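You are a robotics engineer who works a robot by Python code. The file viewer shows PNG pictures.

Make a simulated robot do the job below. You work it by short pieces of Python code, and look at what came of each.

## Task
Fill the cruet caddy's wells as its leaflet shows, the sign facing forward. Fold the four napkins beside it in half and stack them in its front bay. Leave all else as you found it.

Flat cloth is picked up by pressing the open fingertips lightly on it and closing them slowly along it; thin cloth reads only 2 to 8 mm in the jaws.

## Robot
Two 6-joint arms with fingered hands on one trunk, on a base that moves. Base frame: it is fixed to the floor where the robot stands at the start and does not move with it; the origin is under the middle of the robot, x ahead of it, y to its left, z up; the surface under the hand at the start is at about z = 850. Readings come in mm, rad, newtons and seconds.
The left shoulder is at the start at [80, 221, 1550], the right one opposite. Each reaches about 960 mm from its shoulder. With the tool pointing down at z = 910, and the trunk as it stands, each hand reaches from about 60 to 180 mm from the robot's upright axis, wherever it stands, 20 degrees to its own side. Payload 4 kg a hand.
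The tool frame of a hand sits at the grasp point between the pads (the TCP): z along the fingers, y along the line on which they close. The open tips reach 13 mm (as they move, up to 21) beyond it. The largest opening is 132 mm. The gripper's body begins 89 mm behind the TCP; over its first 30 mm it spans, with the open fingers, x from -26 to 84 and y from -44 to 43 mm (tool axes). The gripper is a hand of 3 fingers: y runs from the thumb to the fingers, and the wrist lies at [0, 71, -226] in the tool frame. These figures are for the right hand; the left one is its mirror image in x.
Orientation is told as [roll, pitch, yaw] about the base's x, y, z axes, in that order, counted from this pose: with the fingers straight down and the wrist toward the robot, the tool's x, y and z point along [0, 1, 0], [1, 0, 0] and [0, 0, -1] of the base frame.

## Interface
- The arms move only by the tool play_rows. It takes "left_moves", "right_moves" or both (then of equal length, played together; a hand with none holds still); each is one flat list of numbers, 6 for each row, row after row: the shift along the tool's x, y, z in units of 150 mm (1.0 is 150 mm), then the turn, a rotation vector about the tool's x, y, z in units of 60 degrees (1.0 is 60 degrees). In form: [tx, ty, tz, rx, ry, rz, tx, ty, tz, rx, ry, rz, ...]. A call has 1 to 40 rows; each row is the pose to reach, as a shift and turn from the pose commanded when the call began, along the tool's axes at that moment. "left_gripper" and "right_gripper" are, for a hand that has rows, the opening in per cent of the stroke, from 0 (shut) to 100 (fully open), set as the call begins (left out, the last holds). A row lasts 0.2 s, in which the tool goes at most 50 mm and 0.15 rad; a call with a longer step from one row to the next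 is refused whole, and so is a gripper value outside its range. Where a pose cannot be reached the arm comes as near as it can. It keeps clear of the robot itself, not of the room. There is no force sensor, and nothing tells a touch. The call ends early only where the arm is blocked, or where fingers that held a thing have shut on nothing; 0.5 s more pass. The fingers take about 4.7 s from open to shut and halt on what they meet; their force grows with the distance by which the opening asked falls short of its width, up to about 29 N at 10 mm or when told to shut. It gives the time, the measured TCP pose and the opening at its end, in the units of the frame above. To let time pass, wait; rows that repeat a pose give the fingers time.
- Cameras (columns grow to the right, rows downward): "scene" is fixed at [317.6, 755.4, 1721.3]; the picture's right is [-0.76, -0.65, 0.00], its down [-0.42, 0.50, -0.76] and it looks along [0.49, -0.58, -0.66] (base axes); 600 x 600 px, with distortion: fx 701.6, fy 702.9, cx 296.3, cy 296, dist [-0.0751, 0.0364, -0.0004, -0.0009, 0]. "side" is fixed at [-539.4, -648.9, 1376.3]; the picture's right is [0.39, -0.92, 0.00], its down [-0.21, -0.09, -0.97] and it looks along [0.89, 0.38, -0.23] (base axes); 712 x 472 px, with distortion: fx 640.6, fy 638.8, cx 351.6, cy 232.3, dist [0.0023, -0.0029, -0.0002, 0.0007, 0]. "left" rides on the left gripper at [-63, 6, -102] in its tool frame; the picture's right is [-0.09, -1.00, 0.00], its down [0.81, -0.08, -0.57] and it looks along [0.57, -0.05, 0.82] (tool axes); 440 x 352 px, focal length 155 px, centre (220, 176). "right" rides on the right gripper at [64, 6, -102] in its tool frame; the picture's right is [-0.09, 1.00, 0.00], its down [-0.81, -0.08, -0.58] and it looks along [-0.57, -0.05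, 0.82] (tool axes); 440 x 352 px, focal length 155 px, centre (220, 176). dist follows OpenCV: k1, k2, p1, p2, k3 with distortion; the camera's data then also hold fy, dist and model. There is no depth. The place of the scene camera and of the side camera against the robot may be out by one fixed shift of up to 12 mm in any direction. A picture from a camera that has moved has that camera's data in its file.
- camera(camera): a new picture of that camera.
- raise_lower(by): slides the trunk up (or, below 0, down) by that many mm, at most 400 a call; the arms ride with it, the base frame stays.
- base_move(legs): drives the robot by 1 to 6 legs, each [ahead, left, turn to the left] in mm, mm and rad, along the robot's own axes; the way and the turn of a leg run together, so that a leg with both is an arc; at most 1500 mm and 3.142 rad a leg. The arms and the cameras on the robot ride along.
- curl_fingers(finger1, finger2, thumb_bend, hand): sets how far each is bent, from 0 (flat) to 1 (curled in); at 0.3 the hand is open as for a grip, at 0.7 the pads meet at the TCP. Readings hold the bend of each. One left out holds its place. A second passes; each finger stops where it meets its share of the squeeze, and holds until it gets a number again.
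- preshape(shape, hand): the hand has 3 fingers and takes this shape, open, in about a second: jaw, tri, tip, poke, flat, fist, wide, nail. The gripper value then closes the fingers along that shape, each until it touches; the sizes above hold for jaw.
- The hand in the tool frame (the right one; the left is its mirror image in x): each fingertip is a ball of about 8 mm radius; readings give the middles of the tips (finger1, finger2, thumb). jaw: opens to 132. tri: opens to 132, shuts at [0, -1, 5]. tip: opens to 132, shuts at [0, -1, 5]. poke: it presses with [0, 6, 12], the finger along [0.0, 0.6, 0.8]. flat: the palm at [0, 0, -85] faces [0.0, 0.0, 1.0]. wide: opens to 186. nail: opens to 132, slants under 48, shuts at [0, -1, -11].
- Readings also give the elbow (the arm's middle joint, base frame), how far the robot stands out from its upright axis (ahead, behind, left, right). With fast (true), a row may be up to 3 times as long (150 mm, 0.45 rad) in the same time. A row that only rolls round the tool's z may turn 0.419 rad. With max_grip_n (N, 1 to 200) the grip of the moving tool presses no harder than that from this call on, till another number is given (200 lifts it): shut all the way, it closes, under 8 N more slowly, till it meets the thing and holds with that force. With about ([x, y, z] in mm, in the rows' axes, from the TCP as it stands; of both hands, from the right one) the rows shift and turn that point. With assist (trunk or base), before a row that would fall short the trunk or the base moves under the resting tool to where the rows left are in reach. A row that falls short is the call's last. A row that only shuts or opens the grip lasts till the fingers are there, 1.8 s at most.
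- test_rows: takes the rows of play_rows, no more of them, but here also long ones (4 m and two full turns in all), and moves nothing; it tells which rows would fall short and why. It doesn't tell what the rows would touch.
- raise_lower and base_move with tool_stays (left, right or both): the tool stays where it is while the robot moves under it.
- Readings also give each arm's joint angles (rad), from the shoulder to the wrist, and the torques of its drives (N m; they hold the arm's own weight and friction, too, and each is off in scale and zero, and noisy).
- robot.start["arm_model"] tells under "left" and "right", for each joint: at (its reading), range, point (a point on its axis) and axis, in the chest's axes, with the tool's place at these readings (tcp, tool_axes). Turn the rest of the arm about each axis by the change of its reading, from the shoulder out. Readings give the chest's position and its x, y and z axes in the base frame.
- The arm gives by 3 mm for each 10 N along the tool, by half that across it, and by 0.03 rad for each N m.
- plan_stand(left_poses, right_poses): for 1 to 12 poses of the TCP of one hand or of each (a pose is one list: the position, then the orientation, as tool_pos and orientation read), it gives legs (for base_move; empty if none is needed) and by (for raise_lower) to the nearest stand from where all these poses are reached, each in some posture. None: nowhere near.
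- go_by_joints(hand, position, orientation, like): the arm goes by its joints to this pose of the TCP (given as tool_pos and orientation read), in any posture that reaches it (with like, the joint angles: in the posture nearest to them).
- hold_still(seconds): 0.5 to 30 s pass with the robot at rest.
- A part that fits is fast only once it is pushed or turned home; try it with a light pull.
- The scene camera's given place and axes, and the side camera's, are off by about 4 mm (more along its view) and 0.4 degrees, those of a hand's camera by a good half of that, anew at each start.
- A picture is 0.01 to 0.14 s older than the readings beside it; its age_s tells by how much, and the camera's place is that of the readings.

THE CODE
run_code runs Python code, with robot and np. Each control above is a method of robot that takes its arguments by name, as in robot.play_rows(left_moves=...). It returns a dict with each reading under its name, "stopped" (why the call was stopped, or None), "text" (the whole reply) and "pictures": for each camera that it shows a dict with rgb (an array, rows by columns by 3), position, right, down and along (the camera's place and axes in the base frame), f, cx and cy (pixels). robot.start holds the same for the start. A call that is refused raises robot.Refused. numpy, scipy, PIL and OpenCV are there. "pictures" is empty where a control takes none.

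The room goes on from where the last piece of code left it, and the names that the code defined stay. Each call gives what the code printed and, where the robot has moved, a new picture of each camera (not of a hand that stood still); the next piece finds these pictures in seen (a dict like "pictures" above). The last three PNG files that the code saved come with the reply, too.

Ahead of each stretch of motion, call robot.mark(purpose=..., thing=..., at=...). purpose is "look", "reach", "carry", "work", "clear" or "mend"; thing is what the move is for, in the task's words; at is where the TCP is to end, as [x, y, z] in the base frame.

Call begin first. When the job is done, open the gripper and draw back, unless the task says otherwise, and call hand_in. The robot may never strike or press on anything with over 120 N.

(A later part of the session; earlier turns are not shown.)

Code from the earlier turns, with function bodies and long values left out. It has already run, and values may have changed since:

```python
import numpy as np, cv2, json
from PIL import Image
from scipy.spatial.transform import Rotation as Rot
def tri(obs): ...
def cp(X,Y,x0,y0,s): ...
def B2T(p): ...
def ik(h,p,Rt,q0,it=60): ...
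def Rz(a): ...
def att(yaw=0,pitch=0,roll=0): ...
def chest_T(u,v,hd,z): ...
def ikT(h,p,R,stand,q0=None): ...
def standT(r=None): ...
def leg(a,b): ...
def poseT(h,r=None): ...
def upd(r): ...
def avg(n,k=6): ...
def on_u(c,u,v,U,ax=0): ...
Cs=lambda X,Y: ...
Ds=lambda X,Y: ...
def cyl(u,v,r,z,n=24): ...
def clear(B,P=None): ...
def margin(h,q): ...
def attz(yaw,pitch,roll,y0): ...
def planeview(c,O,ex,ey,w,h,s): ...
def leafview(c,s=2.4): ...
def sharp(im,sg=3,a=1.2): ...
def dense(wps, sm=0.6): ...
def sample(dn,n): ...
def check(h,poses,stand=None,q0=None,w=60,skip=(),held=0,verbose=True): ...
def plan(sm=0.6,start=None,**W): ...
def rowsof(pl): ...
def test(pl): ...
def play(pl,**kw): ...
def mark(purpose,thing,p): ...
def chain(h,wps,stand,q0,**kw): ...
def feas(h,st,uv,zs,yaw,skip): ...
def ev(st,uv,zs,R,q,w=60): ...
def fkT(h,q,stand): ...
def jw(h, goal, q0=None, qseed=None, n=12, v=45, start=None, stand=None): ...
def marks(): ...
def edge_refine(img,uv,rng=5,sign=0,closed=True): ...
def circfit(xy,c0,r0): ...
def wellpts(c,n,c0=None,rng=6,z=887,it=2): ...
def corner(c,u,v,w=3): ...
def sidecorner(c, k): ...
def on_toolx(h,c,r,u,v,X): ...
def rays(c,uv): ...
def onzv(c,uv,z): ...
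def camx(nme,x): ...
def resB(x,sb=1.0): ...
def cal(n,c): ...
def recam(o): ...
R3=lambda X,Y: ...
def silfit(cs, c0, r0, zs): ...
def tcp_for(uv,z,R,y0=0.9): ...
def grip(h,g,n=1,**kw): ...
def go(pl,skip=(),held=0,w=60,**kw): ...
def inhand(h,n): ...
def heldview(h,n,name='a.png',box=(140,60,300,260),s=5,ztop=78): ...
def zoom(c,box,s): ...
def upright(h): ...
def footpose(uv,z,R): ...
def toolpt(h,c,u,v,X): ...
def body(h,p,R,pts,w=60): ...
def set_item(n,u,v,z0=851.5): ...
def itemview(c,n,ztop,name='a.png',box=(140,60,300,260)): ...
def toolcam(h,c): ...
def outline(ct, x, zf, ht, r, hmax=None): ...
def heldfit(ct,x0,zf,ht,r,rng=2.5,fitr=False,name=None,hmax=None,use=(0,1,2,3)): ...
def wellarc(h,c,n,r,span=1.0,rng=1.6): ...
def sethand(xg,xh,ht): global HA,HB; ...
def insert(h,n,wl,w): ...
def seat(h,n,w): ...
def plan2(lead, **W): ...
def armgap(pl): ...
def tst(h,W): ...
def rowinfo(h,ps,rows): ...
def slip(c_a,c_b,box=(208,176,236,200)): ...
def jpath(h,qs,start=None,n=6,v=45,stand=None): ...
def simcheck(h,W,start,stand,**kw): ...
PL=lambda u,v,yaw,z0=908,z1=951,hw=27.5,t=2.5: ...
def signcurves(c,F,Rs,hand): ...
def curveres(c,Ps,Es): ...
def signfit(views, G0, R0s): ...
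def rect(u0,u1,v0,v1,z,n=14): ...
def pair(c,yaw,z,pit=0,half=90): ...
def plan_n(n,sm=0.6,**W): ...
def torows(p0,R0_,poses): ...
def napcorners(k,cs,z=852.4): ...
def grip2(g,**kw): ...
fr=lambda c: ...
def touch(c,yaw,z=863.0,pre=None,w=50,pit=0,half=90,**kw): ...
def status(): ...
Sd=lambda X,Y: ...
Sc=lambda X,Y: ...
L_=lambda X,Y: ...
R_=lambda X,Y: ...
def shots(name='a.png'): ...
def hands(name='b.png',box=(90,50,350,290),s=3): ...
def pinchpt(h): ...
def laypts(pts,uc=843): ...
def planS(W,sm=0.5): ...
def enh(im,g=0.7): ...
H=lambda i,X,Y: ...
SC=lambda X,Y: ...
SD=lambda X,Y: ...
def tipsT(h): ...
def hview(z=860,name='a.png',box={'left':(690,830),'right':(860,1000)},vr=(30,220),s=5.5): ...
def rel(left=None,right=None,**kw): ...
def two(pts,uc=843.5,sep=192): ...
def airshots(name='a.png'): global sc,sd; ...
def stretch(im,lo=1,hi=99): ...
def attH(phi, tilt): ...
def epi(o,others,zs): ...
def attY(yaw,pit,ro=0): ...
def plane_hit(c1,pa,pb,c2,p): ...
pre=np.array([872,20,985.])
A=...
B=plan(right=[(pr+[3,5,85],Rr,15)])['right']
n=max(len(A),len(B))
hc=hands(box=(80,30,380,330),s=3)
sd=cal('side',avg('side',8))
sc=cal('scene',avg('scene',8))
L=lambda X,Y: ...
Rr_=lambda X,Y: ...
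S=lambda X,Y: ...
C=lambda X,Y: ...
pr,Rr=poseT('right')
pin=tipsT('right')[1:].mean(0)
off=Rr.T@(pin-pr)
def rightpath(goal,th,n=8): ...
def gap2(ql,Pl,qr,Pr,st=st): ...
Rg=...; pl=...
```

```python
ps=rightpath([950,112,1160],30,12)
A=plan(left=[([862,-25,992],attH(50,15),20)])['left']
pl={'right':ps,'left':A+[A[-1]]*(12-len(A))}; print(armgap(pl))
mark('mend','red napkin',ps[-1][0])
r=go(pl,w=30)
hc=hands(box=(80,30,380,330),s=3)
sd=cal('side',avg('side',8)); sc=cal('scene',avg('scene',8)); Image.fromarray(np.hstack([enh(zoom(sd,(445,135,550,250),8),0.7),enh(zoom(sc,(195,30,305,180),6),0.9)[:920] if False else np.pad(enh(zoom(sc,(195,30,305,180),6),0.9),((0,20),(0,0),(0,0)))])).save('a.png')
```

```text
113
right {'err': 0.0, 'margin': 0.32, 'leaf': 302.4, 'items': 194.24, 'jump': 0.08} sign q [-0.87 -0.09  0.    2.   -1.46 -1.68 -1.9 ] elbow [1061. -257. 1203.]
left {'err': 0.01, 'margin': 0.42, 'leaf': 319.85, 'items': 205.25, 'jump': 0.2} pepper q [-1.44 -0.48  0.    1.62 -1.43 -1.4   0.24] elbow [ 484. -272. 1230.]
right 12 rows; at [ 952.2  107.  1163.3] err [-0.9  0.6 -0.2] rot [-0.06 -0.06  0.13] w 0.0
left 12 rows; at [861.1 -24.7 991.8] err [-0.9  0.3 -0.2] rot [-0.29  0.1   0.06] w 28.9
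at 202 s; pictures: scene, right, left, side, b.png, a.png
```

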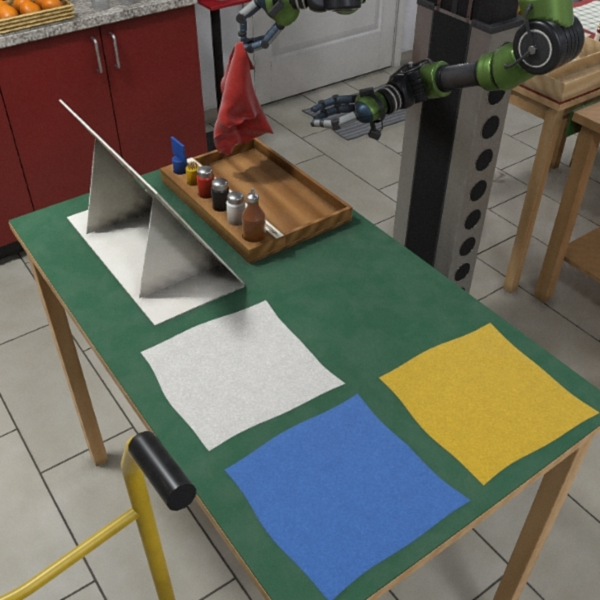

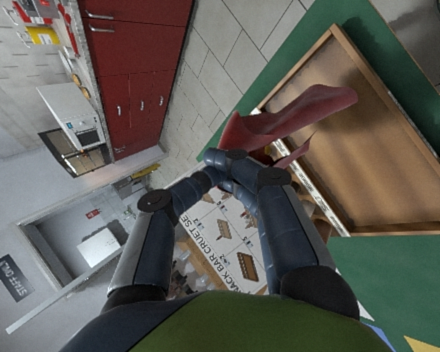

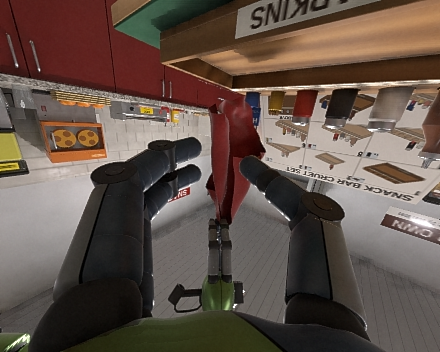

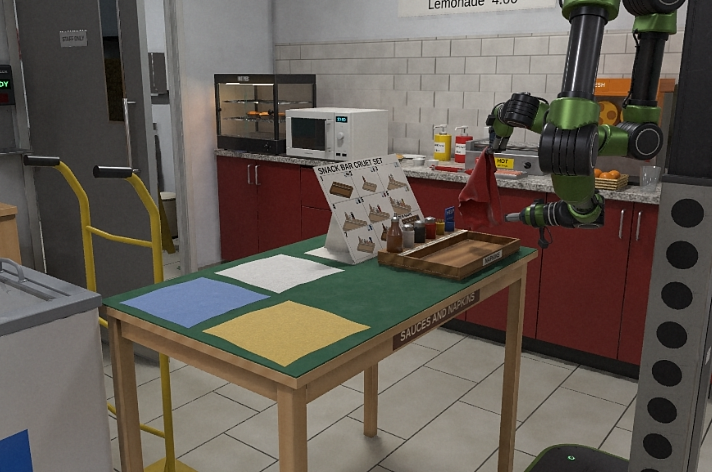

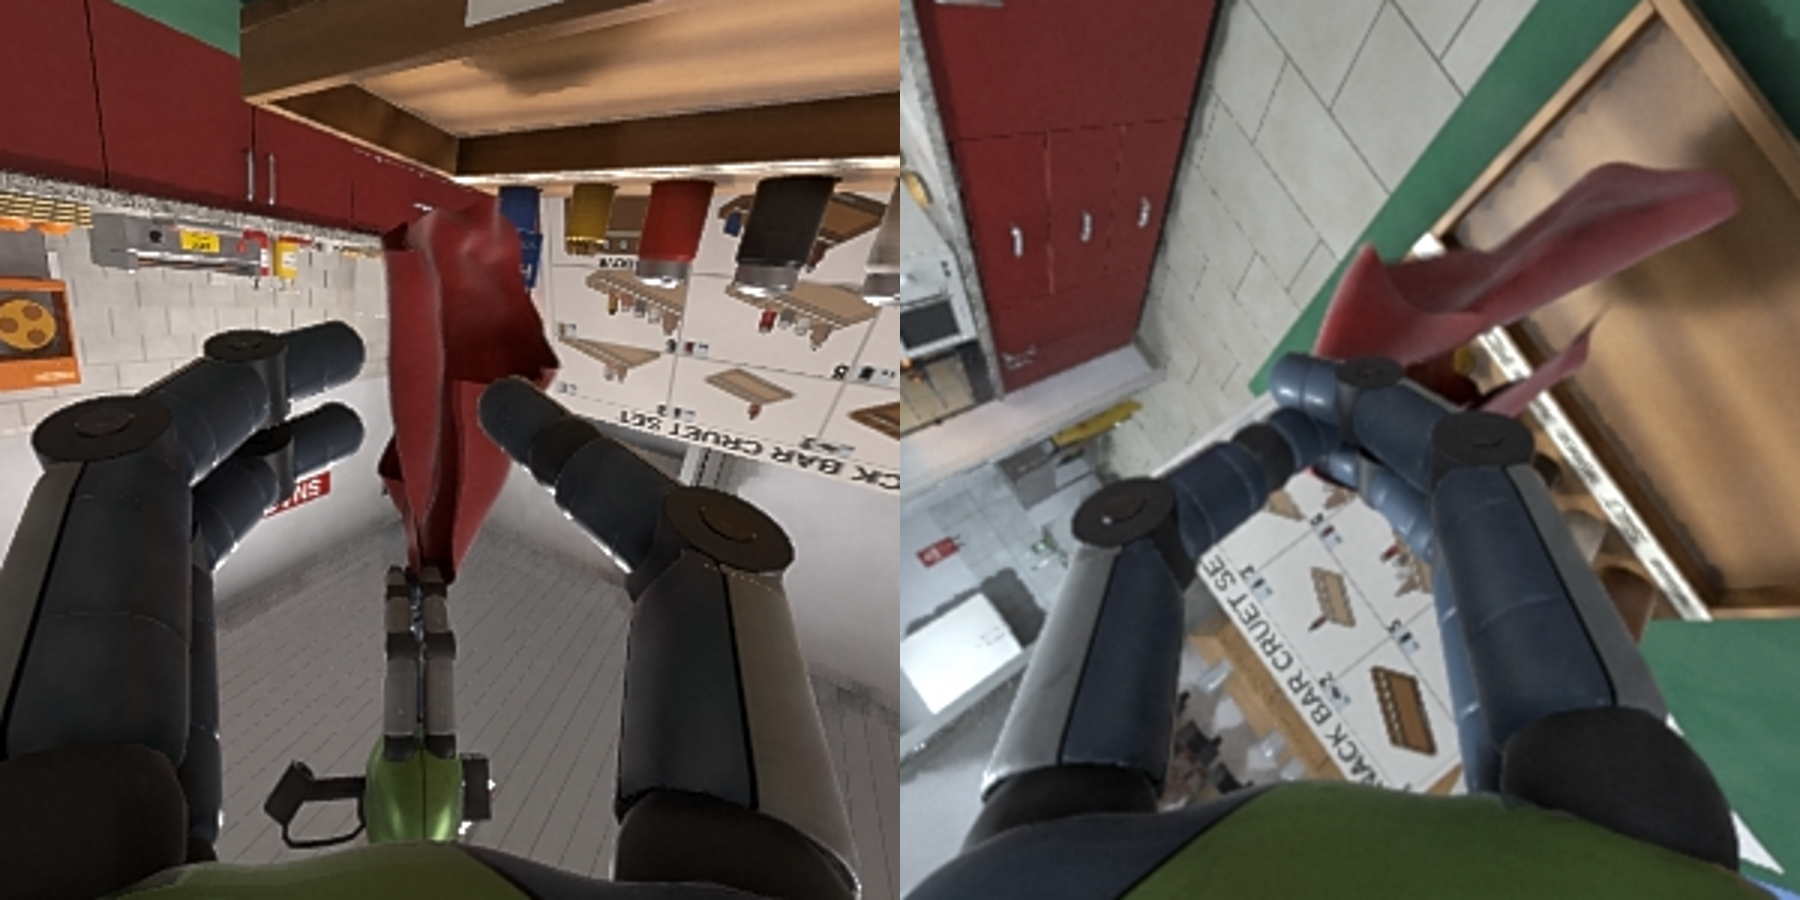

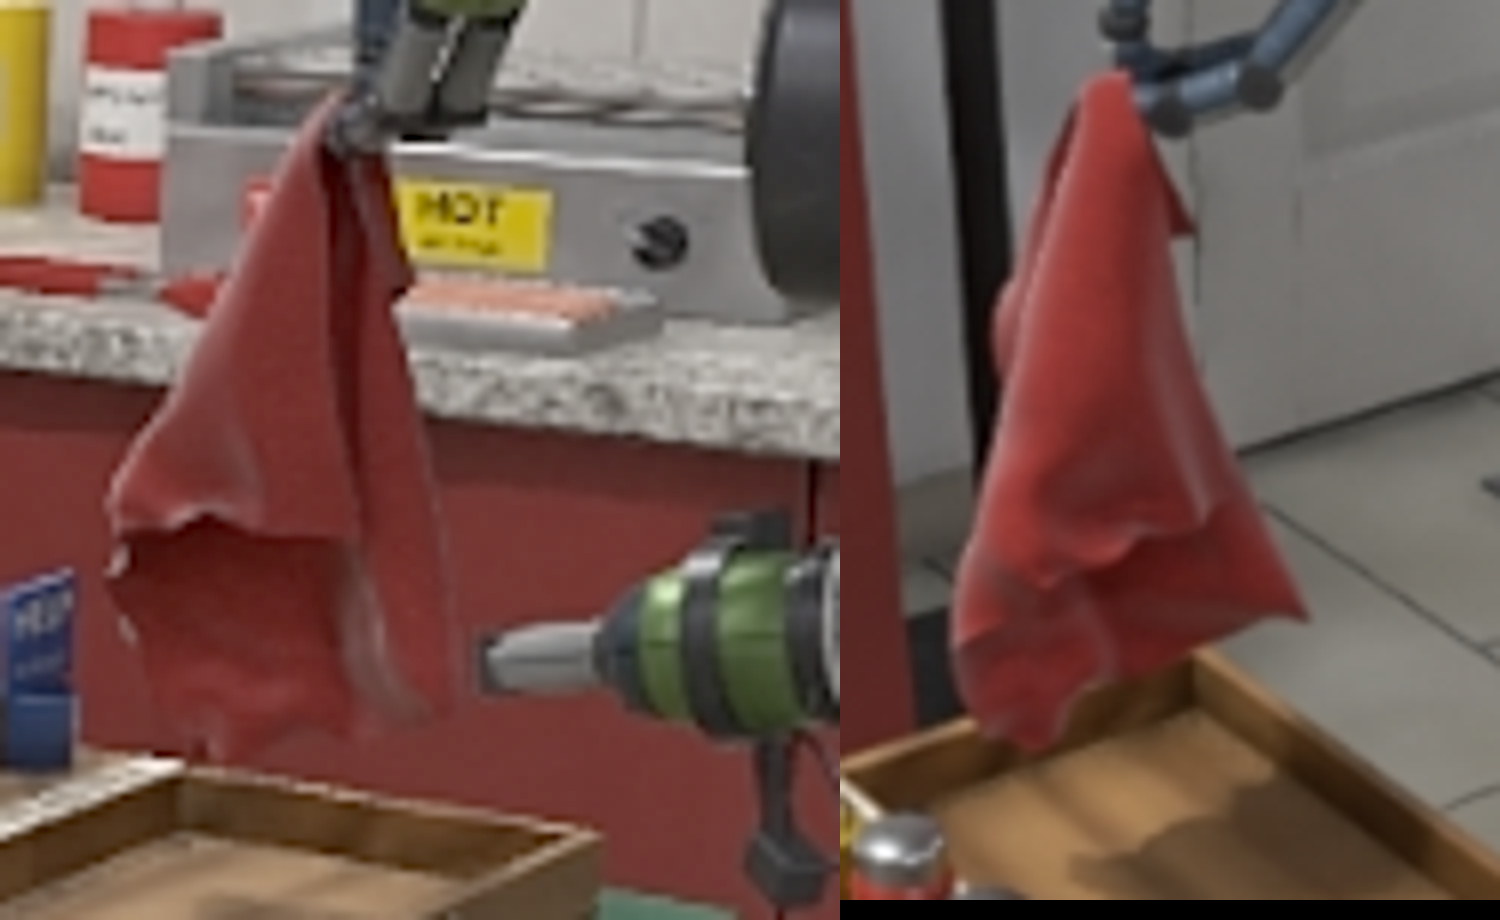

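```python
hc=[cal(h,avg(h,10)) for h in ['left','right']]
S=lambda X,Y:(sd,*cp(X,Y,445,135,8)); C=lambda X,Y:(sc,*cp(X-840,Y,195,30,6))
Image.fromarray(np.hstack([enh(zoom(hc[0],(195,88,275,200),8),0.55),enh(zoom(hc[1],(260,70,370,182),8),0.7)])).save('a.png')
for nm,o in [('D',[C(1310,620),S(460,700)]),('D',[C(1310,620),Rr_(1740,200)]),('D',[C(1310,620),L(410,225)]),('B',[C(1220,507),Rr_(1612,305),L(450,378)])]:
    P,res=tri(o); print(nm,B2T(P).round(1),res)
for X,Y in [(1310,620),(1280,565),(1240,505),(1215,420)]:
    print('edge',plane_hit(hc[0],L(438,270)[1:],L(440,430)[1:],sc,C(X,Y)[1:]).round(1),plane_hit(sd,S(460,680)[1:],S(430,470)[1:],sc,C(X,Y)[1:]).round(1))
```

```text
D [926.3  51.8 952.5] [4.5, 4.5]
D [926.3  51.3 947.1] [0.8, 0.8]
D [932.5  48.  941.8] [1.5, 1.5]
B [ 925.2   90.1 1008.5] [2.8, 3.6, 4.8]
edge [921.2  55.5 950.6] [931.8  48.5 944. ]
edge [925.2  65.9 975. ] [938.9  57.  966.7]
edge [ 931.1   79.  1000.9] [949.5  67.3 990.2]
edge [ 932.3   87.9 1036.8] [ 951.2   76.  1026.3]
at 202 s; pictures: a.png
```

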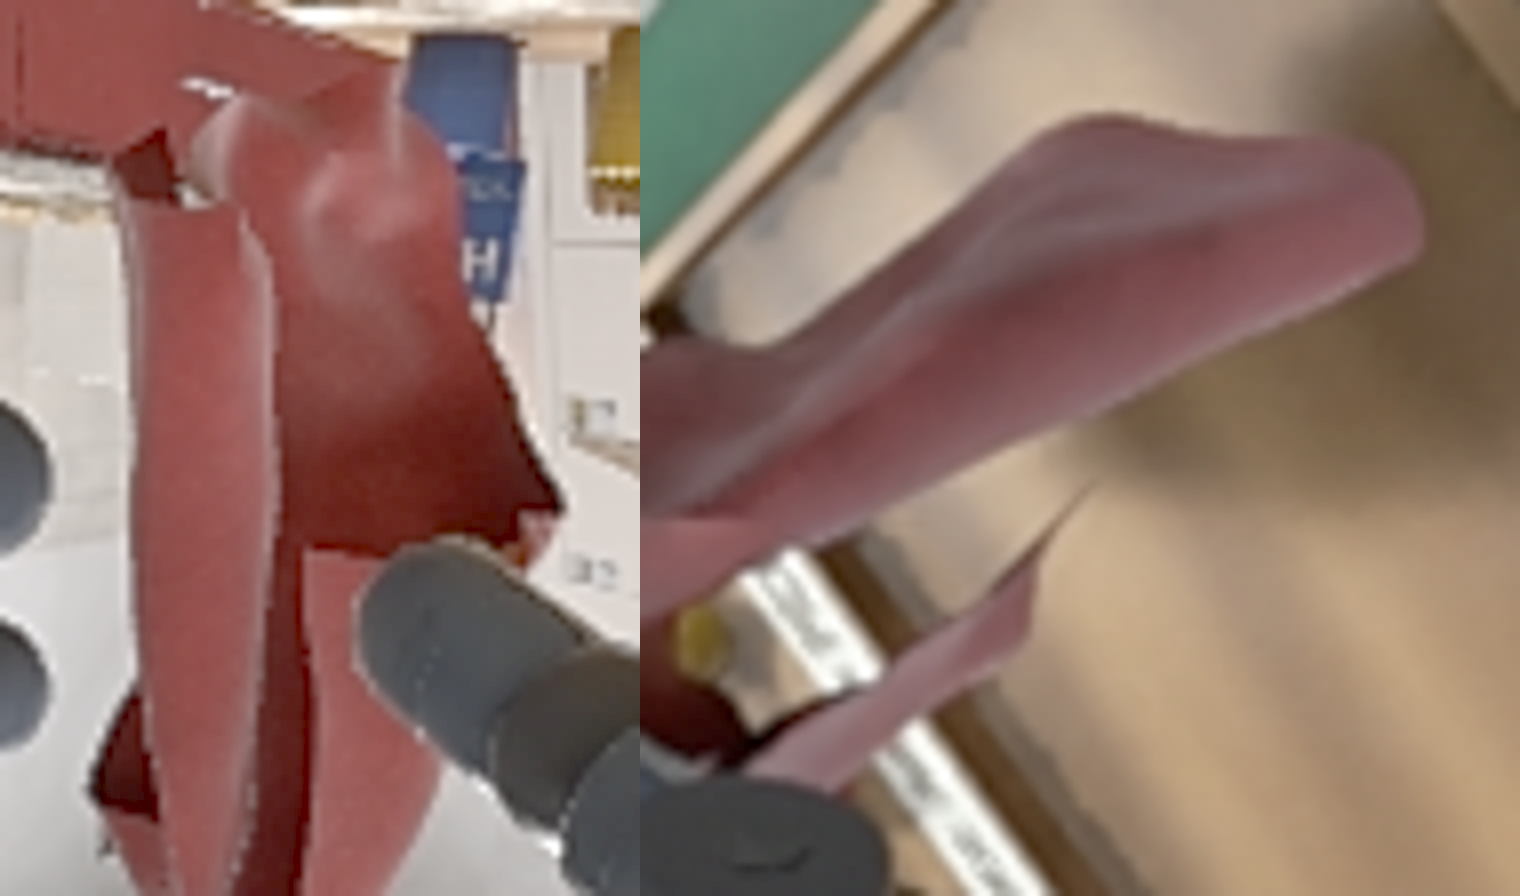

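```python
L8=lambda X,Y:(hc[0],*cp(X,Y,195,88,8)); R8=lambda X,Y:(hc[1],*cp(X-640,Y,260,70,8))
for nm,o in [('D',[L8(240,205),R8(1420,252)]),('D+sc',[L8(240,205),C(1310,620)]),('D r+sc',[R8(1420,252),C(1310,620)]),('curl',[L8(130,203),R8(1365,143)]),('curl2',[L8(113,160),R8(1110,115)]),('B',[L8(303,548),R8(1097,480)])]:
    P,res=tri(o); print(nm,B2T(P).round(1),res)
for X,Y in [(262,260),(273,330),(277,450),(268,600)]:
    print('hem',plane_hit(hc[1],R8(1420,252)[1:],R8(900,475)[1:],hc[0],L8(X,Y)[1:]).round(1))
print(B2T(np.array(hc[0]['position'])).round(),B2T(np.array(hc[1]['position'])).round())
```

```text
D [922.5  54.8 949.4] [0.0, 0.0]
D+sc [922.5  54.7 949.6] [0.2, 0.2]
D r+sc [922.5  54.7 949.9] [0.0, 0.0]
curl [943.   51.9 950.4] [0.4, 0.4]
curl2 [973.9  79.2 941.2] [0.6, 0.6]
B [ 924.5   89.7 1010.1] [0.5, 0.5]
hem [926.2  67.5 957.2]
hem [930.1  78.5 969. ]
hem [936.3  93.2 992.6]
hem [ 943.7  107.2 1027.8]
[ 794. -116.  959.] [ 947.    3. 1237.]
at 202 s; pictures: none, as the robot has not moved
```

```python
def attXZ(x,z):
    z=np.array(z,float); z/=np.linalg.norm(z); x=np.array(x,float); x=x-z*(x@z); x/=np.linalg.norm(x); return np.stack([x,np.cross(z,x),z],1)
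for phi in (20,28,35):
    Rg=attXZ([0.1,0.35,0.93],[np.cos(np.radians(phi)),np.sin(np.radians(phi)),-0.33]); g=np.array([946,64,976.]); pre=g-Rg[:,2]*55*[1,0.5,0.6]
    pl=plan(sm=0.4,left=[(pre,Rg,20),(g,Rg,12)]); print(phi,len(pl['left']),armgap(pl),pre.round(),(g+Rg@[-63,6,-102]).round()); check('left',pl['left'],w=32)
```

```text
20 12 96 [897.  55. 986.] [846.   2. 953.]
left {'err': 0.04, 'margin': 0.49, 'leaf': 260.24, 'items': 145.81, 'jump': 0.67} paprika q [-0.67 -0.3   0.    1.55 -0.99 -0.22 -0.49] elbow [ 577. -313. 1210.]
28 10 98 [900.  52. 986.] [855. -10. 952.]
left {'err': 0.04, 'margin': 0.5, 'leaf': 264.14, 'items': 152.42, 'jump': 0.25} paprika q [-0.8  -0.31  0.    1.55 -1.3  -0.45 -0.11] elbow [ 568. -308. 1210.]
35 10 100 [903.  49. 986.] [863. -19. 951.]
left {'err': 0.05, 'margin': 0.49, 'leaf': 267.93, 'items': 155.74, 'jump': 0.18} paprika q [-0.92 -0.29  0.    1.53 -1.35 -0.66  0.01] elbow [ 566. -299. 1210.]
at 202 s; pictures: none, as the robot has not moved
```

```python
phi=27
Rg=attXZ([0.1,0.35,0.93],[np.cos(np.radians(phi)),np.sin(np.radians(phi)),-0.33]); g=np.array([946,64,976.]); pre=g-Rg[:,2]*55*[1,0.4,0.6]
pl=plan(sm=0.4,left=[(pre,Rg,18),(g,Rg,12)])
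mark('mend','red napkin',g)
r=go(pl,w=34,left_gripper=26)
def airshots(name='a.png'):
    global sd,sc
    sd=cal('side',avg('side',8)); sc=cal('scene',avg('scene',8)); Image.fromarray(np.hstack([enh(zoom(sd,(445,135,550,250),8),0.7),np.pad(enh(zoom(sc,(195,30,305,180),6),0.9),((0,20),(0,0),(0,0)))])).save(name)
airshots(); hc=[cal(h,avg(h,8)) for h in ['left','right']]
Image.fromarray(np.hstack([enh(zoom(hc[0],(150,70,300,250),5),0.55),enh(zoom(hc[1],(260,60,380,210),6),0.7)])).save('b.png')
```

```text
left {'err': 0.04, 'margin': 0.49, 'leaf': 263.01, 'items': 151.31, 'jump': 0.21} paprika q [-0.79 -0.31  0.    1.55 -1.28 -0.42 -0.13] elbow [ 569. -309. 1210.]
left 11 rows; at [946.5  64.  976. ] err [ 0.5 -0.   0. ] rot [ 0.2  -0.15  0.17] w 33.5
at 205 s; pictures: scene, left, side, a.png, b.png
```

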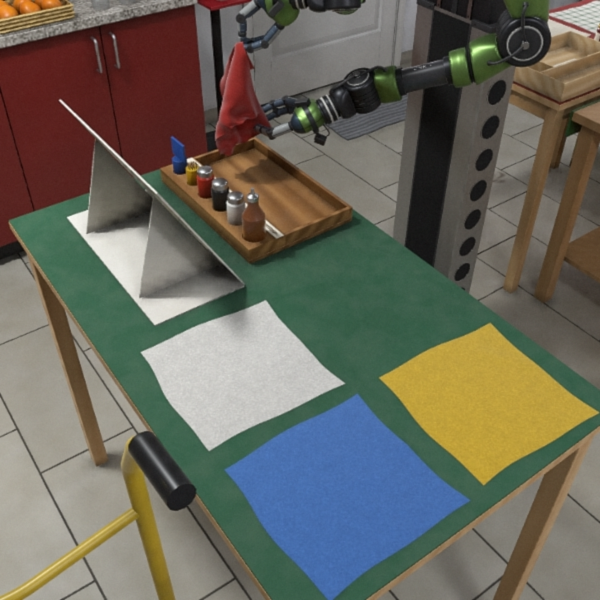

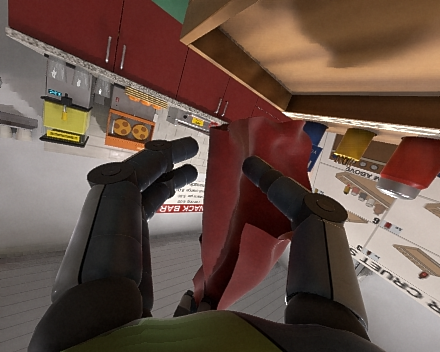

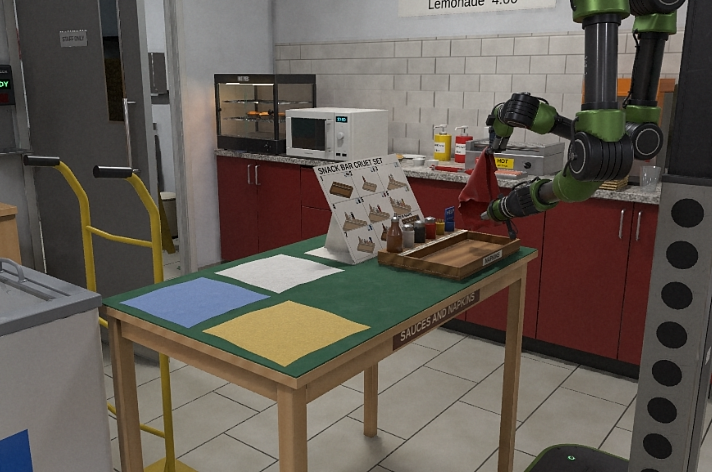

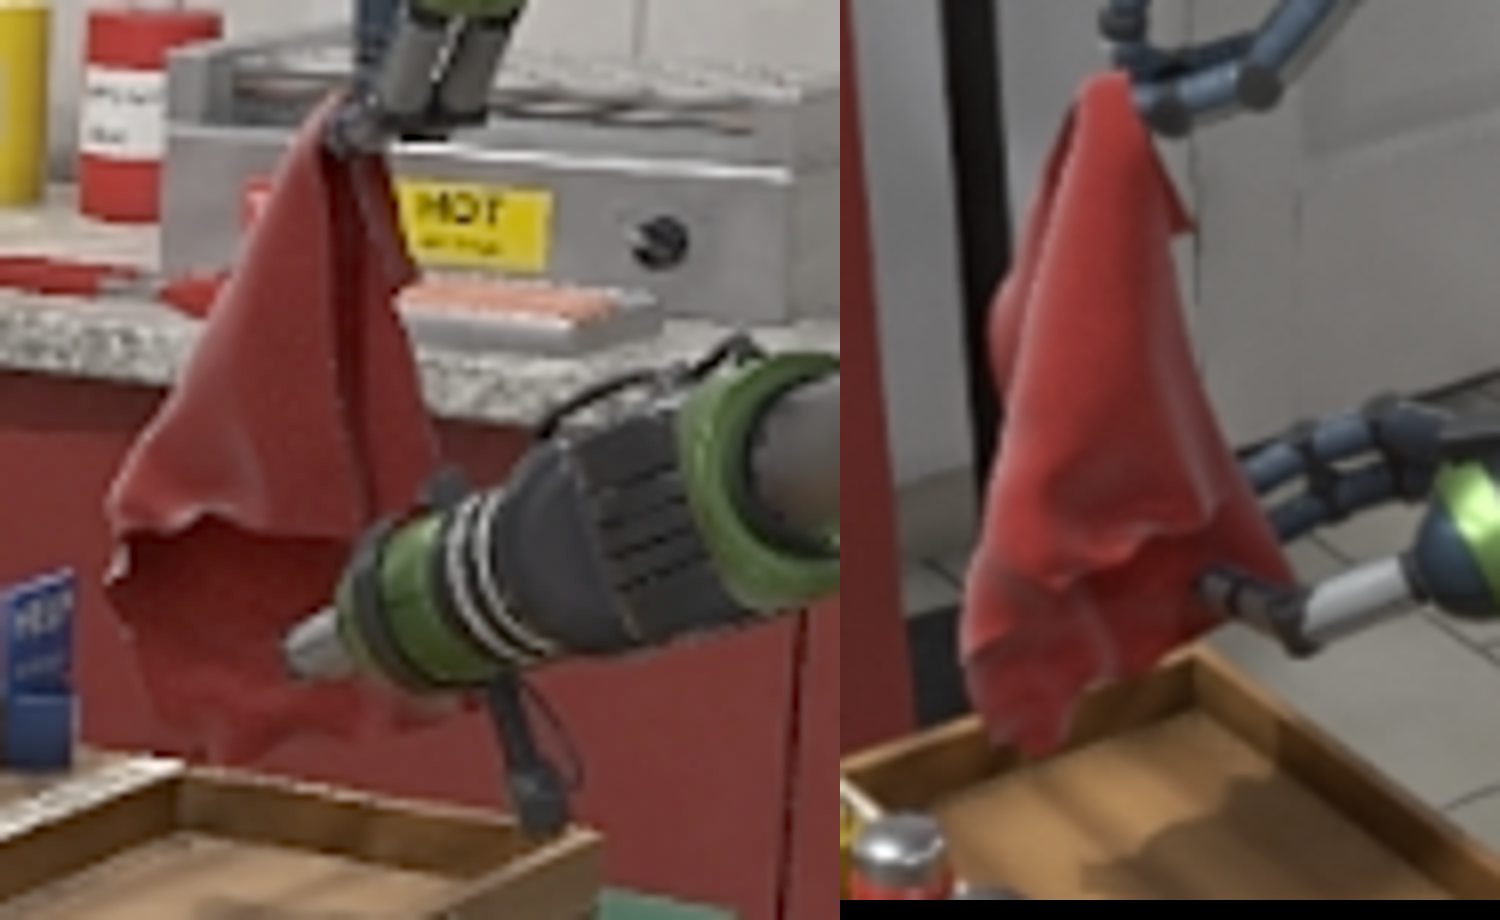

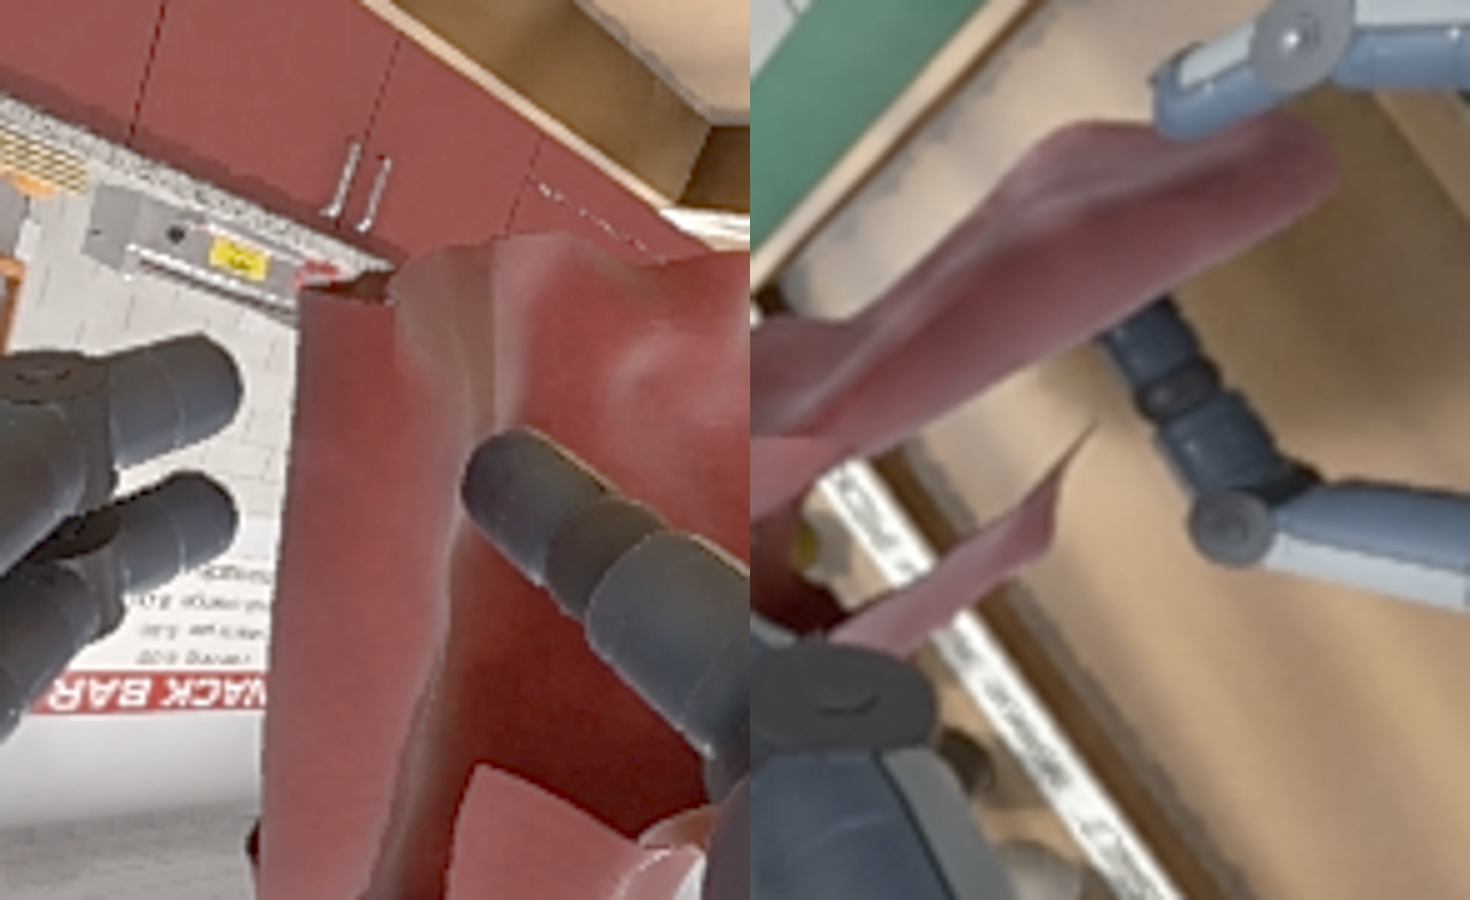

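```python
z=poseT('left')[1][:,2]
mark('mend','red napkin',poseT('left')[0]+z*8)
r=rel(left=[z*4,z*8,z*8,z*8,z*8,z*8,z*8],left_gripper=0,max_grip_n=20)
airshots(); hc=[cal(h,avg(h,8)) for h in ['left','right']]
Image.fromarray(np.hstack([enh(zoom(hc[0],(150,70,300,250),5),0.55),enh(zoom(hc[1],(260,60,380,210),6),0.7)])).save('b.png')
print(r['right_fingertips'])
```

```text
left [952.9  67.3 974.3] w 0.0 tips [[-12.0, 3.9, 7.8], [11.6, 5.3, 5.7], [0.5, -6.4, 5.3]] tq [ 0.6  3.6 -0.1  6.6 -0.3  0.2  0.1]
[[12.0, -4.1, 3.1], [-11.7, 2.2, 6.5], [-0.4, -0.1, 1.1]]
at 220 s; pictures: scene, left, side, a.png, b.png
```

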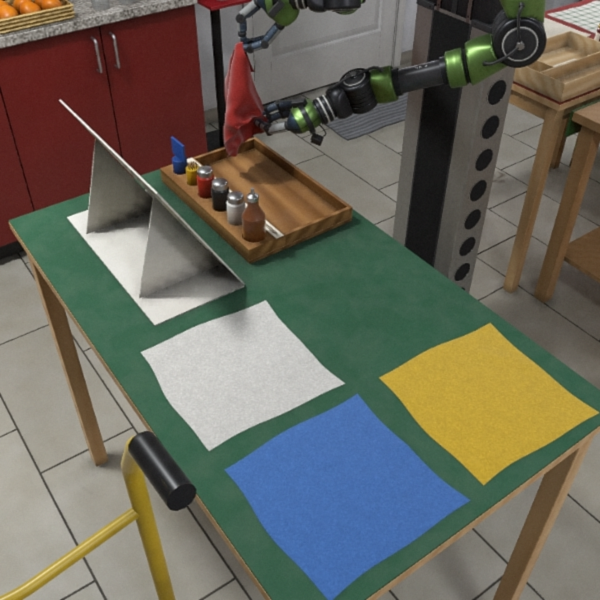

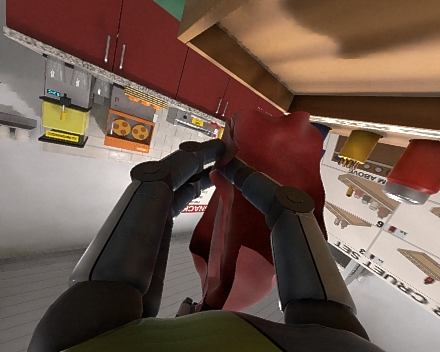

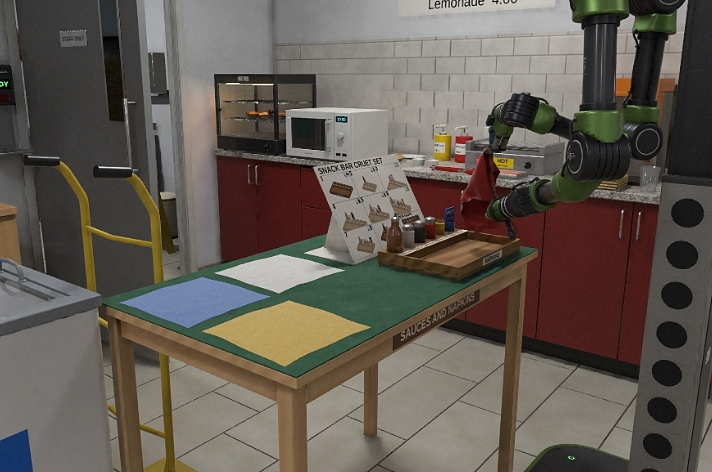

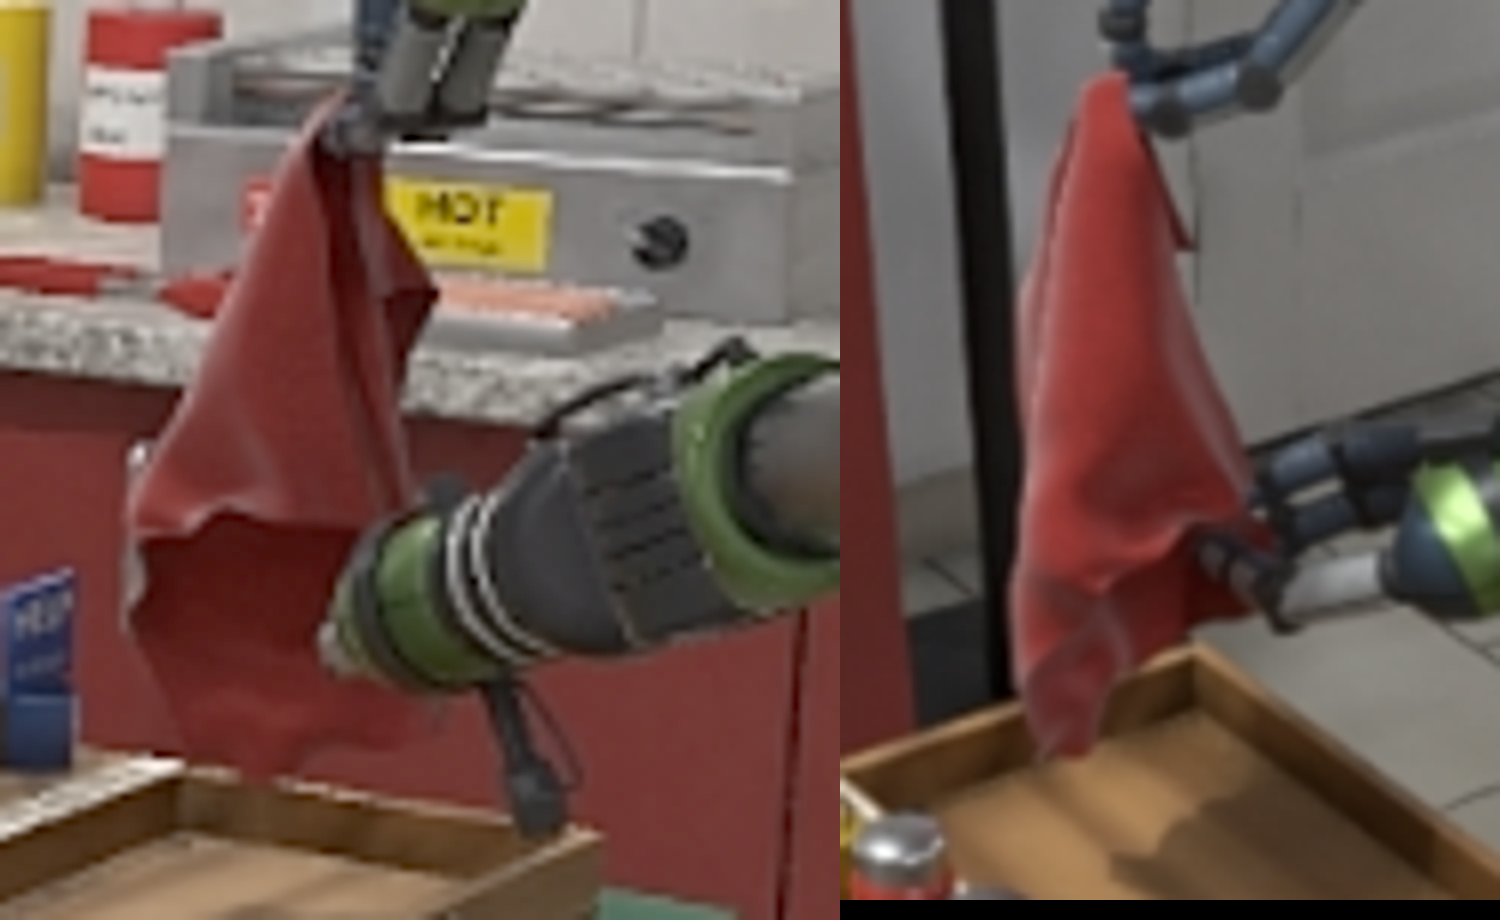

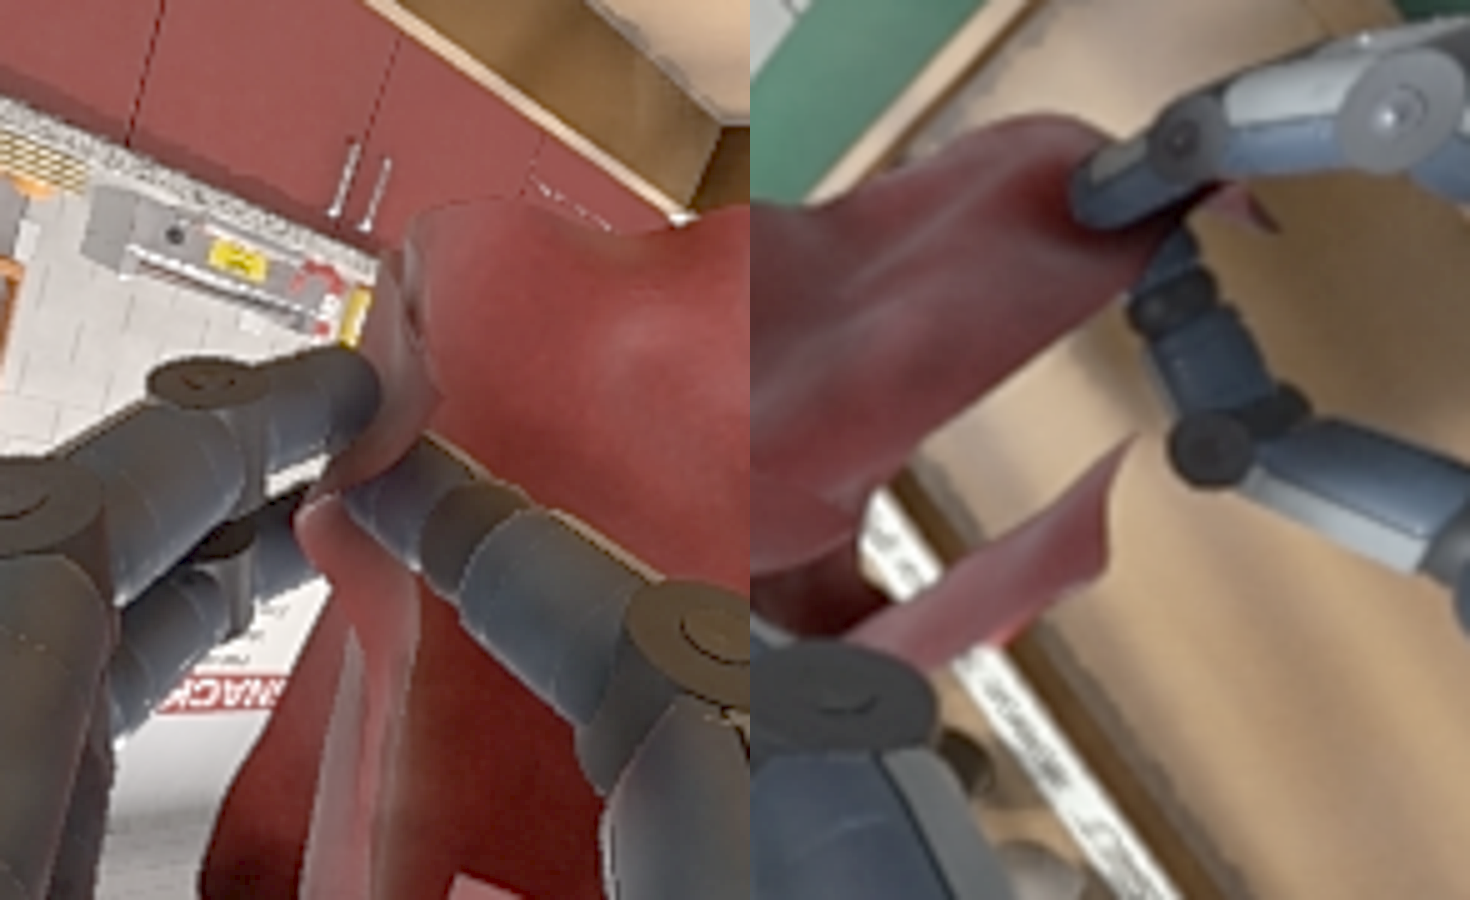

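```python
from scipy.spatial.transform import Slerp
def slerp(Ra,Rb,t): return Slerp([0,1],Rot.from_matrix([Ra,Rb]))(t).as_matrix()
pl_,Rl=poseT('left'); pr,Rr=poseT('right')
RLh=att(183,5,0); RRr=attY(165,35)
W={'left':[([880,60,1005],slerp(Rl,RLh,0.25),30),([815,80,1075],slerp(Rl,RLh,0.55),30),([785,100,1150],slerp(Rl,RLh,0.85),30),([780,110,1205],RLh,30)],
   'right':[([985,105,1140],slerp(Rr,RRr,0.25),30),([990,105,1100],slerp(Rr,RRr,0.55),30),([955,105,1065],slerp(Rr,RRr,0.85),30),([915,105,1040],RRr,30)]}
pl=plan(**W); print(len(pl['left']),armgap(pl),[round(np.linalg.norm(a[0]-b[0])) for a,b in zip(pl['left'],pl['right'])])
for h in pl: check(h,pl[h],w=5)
print(robot.test_rows(**rowsof(pl))['text'][:200])
```

```text
13 41 [188, 178, 172, 168, 162, 161, 162, 163, 167, 176, 190, 207, 213]
left {'err': 0.03, 'margin': 0.24, 'leaf': 270.4, 'items': 154.8, 'jump': 0.46} paprika q [-0.51  0.04  0.    2.32 -0.39 -1.66 -2.74] elbow [ 650. -211. 1206.]
right {'err': 0.01, 'margin': 0.34, 'leaf': 278.31, 'items': 159.37, 'jump': 0.09} paprika q [-0.83 -0.29  0.    1.9  -1.26 -1.11 -1.75] elbow [1118. -310. 1209.]
every row is in reach
left fingertips at the last pose, as now bent (base frame): [[1156.0, -239.0, 1197.0], [1180.0, -245.0, 1198.0], [1170.0, -232.0, 1200.0]]
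right fingertips at the last pose, as n
at 220 s; pictures: scene, side
```

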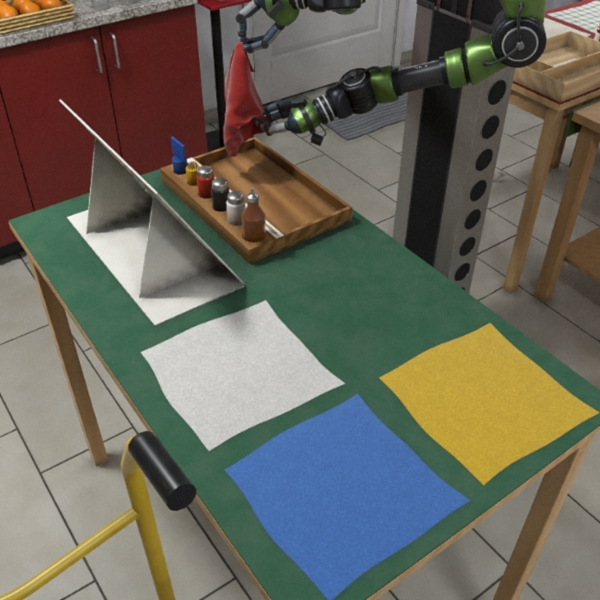

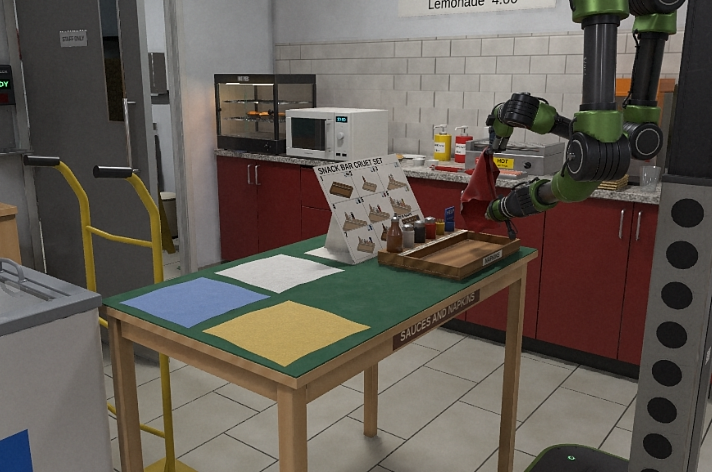

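```python
W={'left':[([880,60,1005],slerp(Rl,RLh,0.25),20),([815,80,1075],slerp(Rl,RLh,0.55),22),([785,100,1150],slerp(Rl,RLh,0.85),22),([780,110,1205],RLh,22)],
   'right':[([985,105,1140],slerp(Rr,RRr,0.25),20),([990,105,1100],slerp(Rr,RRr,0.55),20),([955,105,1070],slerp(Rr,RRr,0.85),20),([908,105,1055],RRr,20)]}
pl=plan(**W); print(len(pl['left']),armgap(pl),[round(np.linalg.norm(a[0]-b[0])) for a,b in zip(pl['left'],pl['right'])])
mark('mend','red napkin',[780,110,1205])
r=go(pl,w=5); print(r['left_fingertips'],r['right_fingertips'])
def airshots(name='a.png',b1=(415,105,540,255),b2=(210,20,350,200)):
    global sd,sc
    sd=cal('side',avg('side',8)); sc=cal('scene',avg('scene',8)); Image.fromarray(np.hstack([enh(zoom(sd,b1,6),0.7),enh(zoom(sc,b2,5),0.9)])).save(name)
airshots(); hc=hands(box=(80,30,380,330),s=3)
```

```text
17 43 [189, 181, 175, 173, 170, 164, 161, 161, 162, 161, 161, 163, 167, 173, 182, 193, 197]
left {'err': 0.03, 'margin': 0.24, 'leaf': 269.77, 'items': 154.57, 'jump': 0.34} paprika q [-0.51  0.04  0.    2.32 -0.39 -1.66 -2.74] elbow [ 650. -211. 1206.]
right {'err': 0.04, 'margin': 0.34, 'leaf': 285.75, 'items': 167.27, 'jump': 0.07} paprika q [-0.85 -0.28  0.    1.93 -1.24 -1.14 -1.79] elbow [1115. -306. 1209.]
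left 17 rows; at [ 783.2  109.6 1199.8] err [ 3.2 -0.4 -5.2] rot [-0.42  0.13 -0.32] w 0.0
right 17 rows; at [ 902.7  105.7 1062.3] err [-5.3  0.7  7.3] rot [0.49 1.13 0.43] w 0.0
[[-12.2, 3.7, 6.3], [12.4, 8.0, 6.9], [-0.1, -6.7, 5.2]] [[12.0, -4.1, 3.1], [-12.7, 1.0, 6.4], [-0.4, -0.1, 1.1]]
at 225 s; pictures: scene, right, left, side, a.png, b.png
```

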